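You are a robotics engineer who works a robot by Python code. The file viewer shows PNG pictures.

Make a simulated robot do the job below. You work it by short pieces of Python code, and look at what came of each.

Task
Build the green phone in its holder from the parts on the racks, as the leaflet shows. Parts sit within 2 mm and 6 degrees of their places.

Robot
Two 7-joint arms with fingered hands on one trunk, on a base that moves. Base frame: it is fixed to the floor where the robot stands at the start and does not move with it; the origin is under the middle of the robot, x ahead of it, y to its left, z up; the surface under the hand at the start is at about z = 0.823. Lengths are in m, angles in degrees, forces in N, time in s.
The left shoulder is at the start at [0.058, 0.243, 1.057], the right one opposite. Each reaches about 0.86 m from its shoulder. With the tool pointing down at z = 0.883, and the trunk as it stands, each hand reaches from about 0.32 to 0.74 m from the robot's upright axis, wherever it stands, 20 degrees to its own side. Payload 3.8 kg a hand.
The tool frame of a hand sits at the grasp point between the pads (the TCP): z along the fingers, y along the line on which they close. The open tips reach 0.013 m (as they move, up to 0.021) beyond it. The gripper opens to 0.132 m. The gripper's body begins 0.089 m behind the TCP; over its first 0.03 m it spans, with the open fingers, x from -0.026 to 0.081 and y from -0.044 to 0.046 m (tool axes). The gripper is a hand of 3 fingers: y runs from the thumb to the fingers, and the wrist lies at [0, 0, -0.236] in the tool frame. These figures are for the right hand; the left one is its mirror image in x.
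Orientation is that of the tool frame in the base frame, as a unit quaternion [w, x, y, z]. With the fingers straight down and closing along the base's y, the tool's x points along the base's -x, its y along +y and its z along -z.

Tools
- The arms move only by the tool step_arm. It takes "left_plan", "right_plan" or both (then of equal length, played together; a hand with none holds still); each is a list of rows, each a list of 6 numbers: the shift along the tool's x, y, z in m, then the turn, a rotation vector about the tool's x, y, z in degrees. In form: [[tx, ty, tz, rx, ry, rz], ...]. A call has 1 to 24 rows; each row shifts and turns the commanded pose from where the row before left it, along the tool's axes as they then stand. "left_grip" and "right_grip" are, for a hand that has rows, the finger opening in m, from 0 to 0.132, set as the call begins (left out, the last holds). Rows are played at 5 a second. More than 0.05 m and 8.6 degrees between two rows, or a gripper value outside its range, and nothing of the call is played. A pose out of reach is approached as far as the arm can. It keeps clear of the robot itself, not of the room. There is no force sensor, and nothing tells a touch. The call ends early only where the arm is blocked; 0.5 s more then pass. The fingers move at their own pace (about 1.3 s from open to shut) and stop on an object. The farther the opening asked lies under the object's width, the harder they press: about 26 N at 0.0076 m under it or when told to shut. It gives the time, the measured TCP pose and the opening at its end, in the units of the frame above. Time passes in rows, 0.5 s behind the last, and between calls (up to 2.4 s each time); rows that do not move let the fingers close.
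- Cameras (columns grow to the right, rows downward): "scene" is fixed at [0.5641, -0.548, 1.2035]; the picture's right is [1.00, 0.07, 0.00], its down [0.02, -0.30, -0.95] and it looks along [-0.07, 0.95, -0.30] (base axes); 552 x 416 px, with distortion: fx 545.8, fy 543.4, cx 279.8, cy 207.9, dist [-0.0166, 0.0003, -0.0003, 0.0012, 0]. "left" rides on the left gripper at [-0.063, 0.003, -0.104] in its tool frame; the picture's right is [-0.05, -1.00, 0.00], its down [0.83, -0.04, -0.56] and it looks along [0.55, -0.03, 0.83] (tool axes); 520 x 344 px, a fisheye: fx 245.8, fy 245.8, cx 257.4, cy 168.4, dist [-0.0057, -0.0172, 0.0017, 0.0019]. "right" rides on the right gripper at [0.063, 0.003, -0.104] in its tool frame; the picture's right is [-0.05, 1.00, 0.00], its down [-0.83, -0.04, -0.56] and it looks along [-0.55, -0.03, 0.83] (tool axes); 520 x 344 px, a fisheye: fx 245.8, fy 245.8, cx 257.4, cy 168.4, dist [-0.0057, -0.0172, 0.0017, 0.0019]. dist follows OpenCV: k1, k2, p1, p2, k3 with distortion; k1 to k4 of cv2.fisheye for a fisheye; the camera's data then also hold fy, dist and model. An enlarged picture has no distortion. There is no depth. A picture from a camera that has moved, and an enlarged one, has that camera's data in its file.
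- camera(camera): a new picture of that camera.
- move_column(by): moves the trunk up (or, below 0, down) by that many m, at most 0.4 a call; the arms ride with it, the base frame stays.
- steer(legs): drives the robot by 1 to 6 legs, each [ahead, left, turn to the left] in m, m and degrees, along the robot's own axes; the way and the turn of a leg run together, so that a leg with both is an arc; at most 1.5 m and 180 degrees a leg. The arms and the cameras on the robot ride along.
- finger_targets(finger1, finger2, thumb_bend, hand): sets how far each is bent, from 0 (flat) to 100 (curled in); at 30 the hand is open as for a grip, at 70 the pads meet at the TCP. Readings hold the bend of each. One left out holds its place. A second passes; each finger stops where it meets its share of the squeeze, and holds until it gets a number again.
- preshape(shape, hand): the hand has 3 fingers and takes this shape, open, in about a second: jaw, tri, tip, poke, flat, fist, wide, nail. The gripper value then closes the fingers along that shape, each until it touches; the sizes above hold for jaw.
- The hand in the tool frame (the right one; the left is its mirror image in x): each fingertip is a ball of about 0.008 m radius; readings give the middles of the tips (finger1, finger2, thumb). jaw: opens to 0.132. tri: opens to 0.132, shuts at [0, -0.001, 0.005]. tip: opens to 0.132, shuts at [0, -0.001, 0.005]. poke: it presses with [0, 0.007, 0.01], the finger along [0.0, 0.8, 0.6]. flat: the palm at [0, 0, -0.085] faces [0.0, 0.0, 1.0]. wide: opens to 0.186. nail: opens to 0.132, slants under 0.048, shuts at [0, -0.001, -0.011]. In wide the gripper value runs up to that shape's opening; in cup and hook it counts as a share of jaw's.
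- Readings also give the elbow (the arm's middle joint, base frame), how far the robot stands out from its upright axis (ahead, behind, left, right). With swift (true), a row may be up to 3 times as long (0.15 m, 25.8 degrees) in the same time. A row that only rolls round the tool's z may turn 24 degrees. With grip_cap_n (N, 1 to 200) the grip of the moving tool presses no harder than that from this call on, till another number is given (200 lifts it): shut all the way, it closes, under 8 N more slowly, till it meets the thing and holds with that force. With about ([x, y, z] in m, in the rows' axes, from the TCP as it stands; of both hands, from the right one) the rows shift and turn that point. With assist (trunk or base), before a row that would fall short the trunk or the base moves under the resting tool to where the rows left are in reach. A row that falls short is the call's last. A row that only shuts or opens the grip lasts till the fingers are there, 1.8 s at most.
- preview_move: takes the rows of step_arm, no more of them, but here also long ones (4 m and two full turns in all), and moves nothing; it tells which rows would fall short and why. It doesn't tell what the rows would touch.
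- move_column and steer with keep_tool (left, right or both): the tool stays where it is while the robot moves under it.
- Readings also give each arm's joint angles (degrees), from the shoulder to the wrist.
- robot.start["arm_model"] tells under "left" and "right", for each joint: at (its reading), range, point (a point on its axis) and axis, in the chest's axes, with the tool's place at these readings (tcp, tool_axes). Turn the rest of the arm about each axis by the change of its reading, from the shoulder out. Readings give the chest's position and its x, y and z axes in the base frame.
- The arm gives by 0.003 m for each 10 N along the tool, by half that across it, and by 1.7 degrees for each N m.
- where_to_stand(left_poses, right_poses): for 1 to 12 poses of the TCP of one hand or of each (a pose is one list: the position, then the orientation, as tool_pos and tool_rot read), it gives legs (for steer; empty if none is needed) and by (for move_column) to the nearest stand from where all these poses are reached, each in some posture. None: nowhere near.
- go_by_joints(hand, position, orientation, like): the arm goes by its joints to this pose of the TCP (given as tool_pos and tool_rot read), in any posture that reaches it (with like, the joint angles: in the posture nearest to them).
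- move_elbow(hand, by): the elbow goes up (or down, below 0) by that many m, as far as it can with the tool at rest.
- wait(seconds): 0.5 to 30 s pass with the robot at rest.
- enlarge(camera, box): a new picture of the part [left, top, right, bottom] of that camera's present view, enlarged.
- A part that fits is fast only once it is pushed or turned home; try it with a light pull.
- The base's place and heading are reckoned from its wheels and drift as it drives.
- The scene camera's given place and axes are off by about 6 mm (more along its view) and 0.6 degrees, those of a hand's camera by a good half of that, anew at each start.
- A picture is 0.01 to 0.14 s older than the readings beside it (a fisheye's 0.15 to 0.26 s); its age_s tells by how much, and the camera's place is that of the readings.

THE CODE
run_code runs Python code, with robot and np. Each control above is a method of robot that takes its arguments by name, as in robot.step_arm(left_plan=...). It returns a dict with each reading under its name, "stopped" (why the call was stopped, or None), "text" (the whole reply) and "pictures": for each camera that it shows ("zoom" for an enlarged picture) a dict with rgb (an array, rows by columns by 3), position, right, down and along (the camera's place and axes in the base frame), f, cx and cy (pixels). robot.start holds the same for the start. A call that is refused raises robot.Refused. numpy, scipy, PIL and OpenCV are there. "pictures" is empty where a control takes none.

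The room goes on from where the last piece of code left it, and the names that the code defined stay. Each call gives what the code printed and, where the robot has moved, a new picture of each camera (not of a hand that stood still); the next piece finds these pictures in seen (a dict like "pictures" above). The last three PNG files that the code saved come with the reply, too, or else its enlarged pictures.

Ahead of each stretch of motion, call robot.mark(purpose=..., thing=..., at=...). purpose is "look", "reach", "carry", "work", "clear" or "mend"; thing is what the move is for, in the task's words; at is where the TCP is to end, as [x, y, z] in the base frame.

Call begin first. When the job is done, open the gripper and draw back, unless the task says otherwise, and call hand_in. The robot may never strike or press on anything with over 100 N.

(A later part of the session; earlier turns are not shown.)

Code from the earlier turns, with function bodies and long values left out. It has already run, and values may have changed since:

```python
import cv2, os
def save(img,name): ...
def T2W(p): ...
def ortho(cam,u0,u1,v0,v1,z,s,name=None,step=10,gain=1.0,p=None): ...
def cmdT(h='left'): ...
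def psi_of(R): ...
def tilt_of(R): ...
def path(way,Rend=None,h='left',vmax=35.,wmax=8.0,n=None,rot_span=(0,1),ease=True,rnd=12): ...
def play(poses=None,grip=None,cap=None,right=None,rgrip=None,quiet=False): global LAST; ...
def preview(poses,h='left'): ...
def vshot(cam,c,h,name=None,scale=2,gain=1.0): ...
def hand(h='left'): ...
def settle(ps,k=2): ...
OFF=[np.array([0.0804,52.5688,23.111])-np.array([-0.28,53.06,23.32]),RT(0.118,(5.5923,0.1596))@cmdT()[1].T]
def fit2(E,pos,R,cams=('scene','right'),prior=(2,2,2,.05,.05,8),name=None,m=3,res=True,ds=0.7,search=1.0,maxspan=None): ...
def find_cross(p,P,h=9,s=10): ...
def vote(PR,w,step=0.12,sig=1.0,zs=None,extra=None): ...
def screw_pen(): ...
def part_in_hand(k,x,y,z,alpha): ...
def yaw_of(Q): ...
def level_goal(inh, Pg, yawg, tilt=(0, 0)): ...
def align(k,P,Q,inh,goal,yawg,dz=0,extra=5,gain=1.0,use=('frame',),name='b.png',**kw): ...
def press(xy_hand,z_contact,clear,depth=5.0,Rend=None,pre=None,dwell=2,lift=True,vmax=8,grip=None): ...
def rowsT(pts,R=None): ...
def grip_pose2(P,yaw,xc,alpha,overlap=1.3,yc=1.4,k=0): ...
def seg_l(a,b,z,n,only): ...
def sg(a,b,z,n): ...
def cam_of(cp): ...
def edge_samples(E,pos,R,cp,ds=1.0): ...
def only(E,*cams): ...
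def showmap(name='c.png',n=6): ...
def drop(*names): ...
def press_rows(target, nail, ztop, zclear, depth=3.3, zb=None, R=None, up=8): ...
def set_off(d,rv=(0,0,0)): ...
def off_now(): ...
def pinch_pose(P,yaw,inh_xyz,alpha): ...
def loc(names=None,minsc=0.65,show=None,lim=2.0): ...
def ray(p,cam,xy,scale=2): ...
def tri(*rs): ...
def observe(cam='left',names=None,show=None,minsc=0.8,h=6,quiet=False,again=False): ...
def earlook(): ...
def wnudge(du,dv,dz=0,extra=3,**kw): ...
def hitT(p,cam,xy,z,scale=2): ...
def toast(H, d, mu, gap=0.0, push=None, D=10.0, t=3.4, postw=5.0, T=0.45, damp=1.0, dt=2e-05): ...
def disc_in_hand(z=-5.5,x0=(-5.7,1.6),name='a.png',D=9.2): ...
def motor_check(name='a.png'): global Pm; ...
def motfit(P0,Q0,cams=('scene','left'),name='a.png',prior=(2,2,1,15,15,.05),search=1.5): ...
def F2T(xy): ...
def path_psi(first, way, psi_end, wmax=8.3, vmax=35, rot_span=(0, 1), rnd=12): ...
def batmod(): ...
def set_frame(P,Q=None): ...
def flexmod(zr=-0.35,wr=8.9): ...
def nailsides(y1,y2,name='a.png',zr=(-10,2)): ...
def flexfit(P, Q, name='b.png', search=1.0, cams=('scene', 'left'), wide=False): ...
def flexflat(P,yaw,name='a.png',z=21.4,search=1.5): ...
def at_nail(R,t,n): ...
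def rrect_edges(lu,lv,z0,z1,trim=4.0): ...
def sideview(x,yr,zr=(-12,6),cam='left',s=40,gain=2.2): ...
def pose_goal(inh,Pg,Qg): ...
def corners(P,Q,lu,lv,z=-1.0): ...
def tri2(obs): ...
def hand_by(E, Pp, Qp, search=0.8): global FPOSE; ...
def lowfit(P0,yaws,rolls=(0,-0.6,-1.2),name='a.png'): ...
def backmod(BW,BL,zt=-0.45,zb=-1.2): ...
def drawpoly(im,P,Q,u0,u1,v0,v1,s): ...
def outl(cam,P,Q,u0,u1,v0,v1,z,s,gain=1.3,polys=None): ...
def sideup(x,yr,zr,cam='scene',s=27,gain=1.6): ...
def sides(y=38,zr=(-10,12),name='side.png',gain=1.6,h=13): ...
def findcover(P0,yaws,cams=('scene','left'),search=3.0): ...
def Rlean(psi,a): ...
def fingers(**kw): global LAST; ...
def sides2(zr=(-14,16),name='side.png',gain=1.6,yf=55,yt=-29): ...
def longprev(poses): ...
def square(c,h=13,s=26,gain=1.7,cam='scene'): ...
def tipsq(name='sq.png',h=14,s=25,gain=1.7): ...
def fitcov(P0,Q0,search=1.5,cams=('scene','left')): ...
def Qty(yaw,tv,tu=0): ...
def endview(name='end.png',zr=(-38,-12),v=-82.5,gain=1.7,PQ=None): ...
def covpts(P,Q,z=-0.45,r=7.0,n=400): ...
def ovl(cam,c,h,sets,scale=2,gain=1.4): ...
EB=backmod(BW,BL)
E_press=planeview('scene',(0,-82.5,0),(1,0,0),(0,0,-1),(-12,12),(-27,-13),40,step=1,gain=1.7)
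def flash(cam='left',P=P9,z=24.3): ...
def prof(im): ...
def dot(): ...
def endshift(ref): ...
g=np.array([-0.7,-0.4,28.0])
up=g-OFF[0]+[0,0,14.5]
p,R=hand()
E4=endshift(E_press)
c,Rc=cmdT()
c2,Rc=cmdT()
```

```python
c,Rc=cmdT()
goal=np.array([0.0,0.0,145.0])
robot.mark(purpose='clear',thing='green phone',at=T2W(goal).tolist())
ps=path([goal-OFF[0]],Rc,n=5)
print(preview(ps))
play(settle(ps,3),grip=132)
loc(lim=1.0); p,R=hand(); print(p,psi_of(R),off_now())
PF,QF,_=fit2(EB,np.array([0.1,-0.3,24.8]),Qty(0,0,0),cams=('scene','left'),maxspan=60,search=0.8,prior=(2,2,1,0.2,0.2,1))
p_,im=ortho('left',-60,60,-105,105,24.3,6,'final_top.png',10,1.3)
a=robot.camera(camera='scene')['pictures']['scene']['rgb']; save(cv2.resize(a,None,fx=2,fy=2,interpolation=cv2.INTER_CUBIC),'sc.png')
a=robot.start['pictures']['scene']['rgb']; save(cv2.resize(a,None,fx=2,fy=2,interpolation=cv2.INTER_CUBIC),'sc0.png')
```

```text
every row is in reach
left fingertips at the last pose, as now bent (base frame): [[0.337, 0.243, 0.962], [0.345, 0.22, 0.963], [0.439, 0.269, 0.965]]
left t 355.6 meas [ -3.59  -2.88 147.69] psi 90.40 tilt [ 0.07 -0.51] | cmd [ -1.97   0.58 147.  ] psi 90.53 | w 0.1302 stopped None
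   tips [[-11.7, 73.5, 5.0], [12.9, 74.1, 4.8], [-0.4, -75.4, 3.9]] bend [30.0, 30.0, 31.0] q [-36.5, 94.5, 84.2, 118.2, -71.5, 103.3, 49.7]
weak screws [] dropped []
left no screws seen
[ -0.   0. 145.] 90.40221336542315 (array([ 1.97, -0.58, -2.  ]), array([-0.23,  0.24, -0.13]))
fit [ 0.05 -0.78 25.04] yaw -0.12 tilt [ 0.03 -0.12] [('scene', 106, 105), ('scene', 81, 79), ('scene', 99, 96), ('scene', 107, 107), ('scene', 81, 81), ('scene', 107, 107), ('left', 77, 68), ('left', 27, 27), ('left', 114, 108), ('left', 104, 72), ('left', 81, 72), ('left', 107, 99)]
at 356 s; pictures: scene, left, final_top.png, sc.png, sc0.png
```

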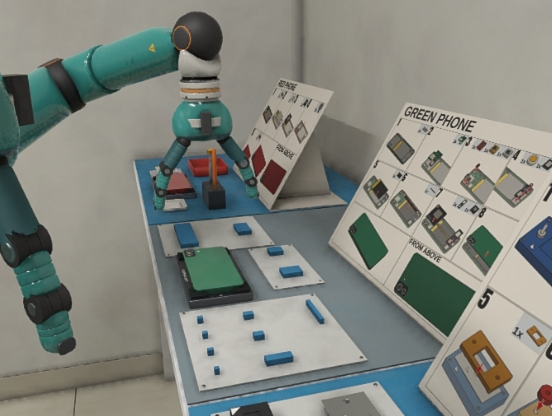

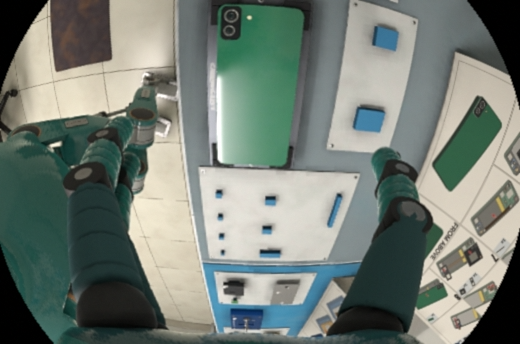

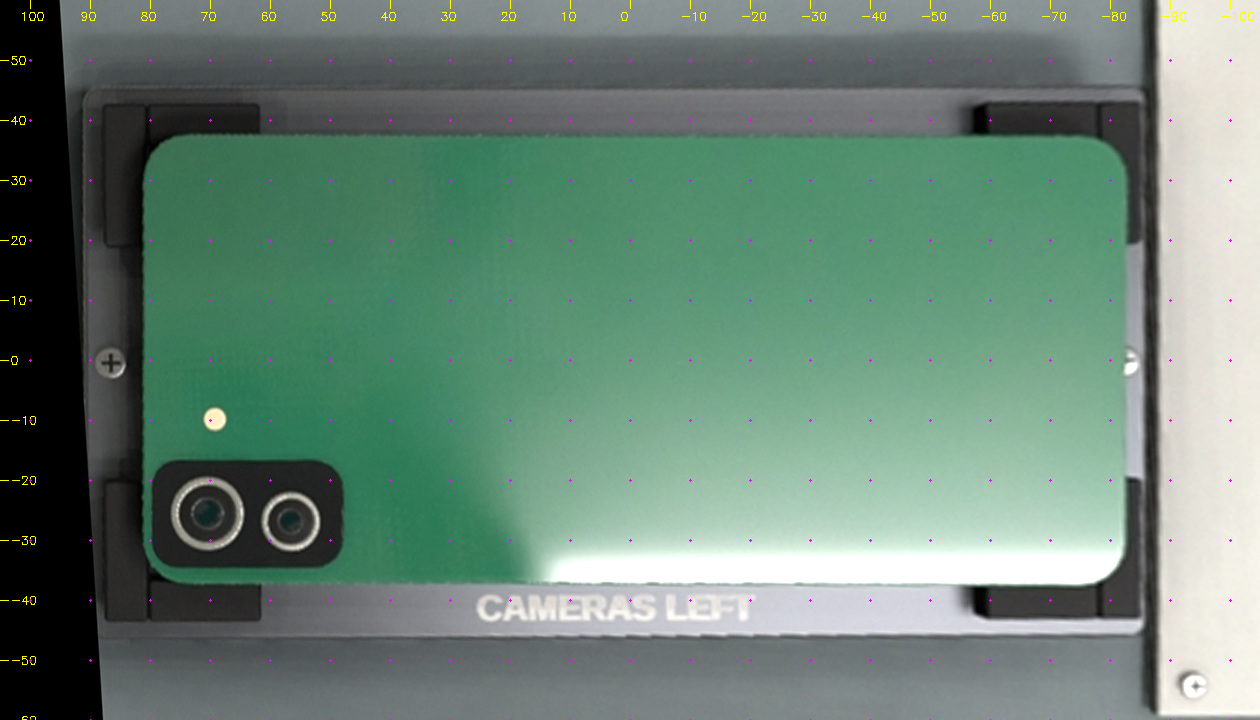

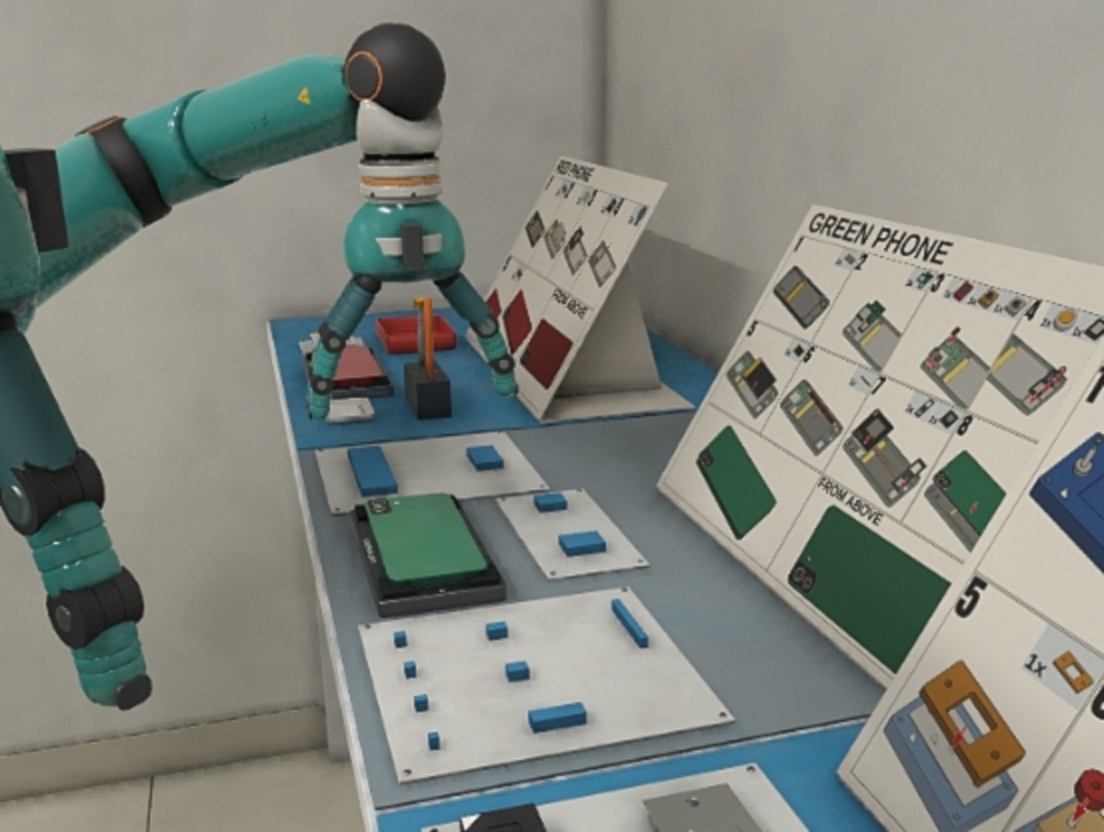

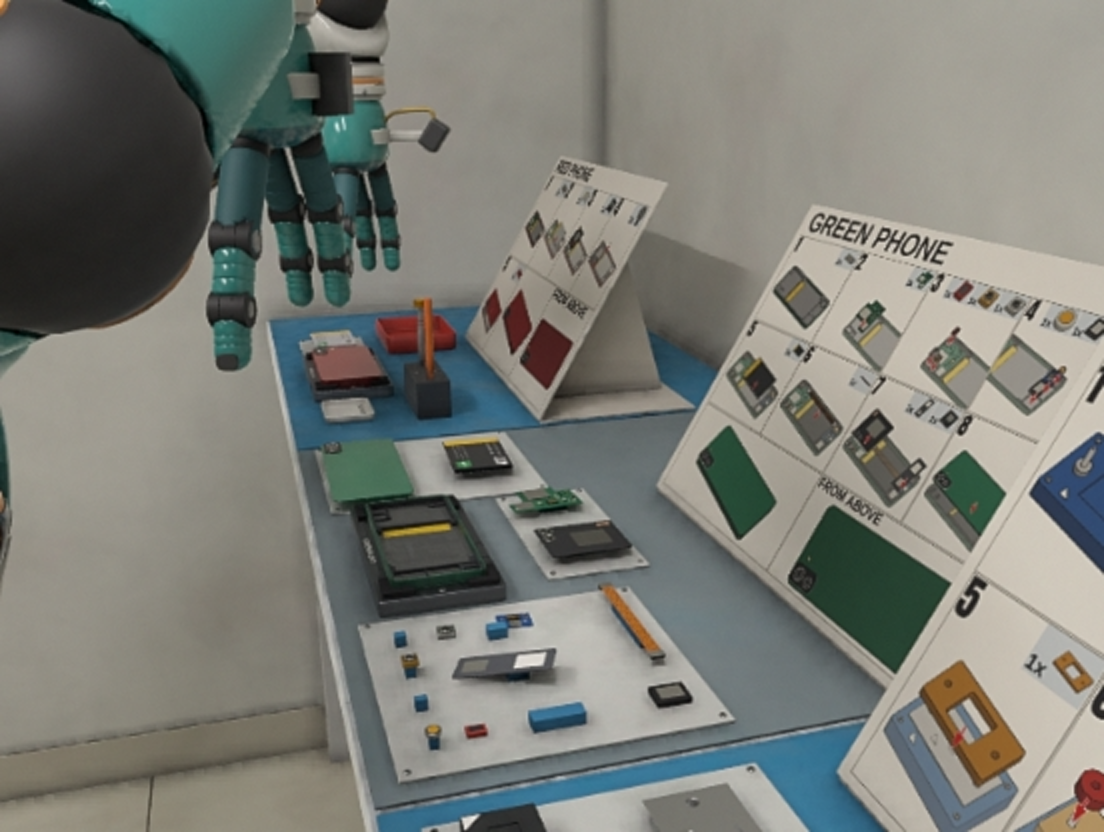

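Request:
hand_in()

```text
Handed in.
```

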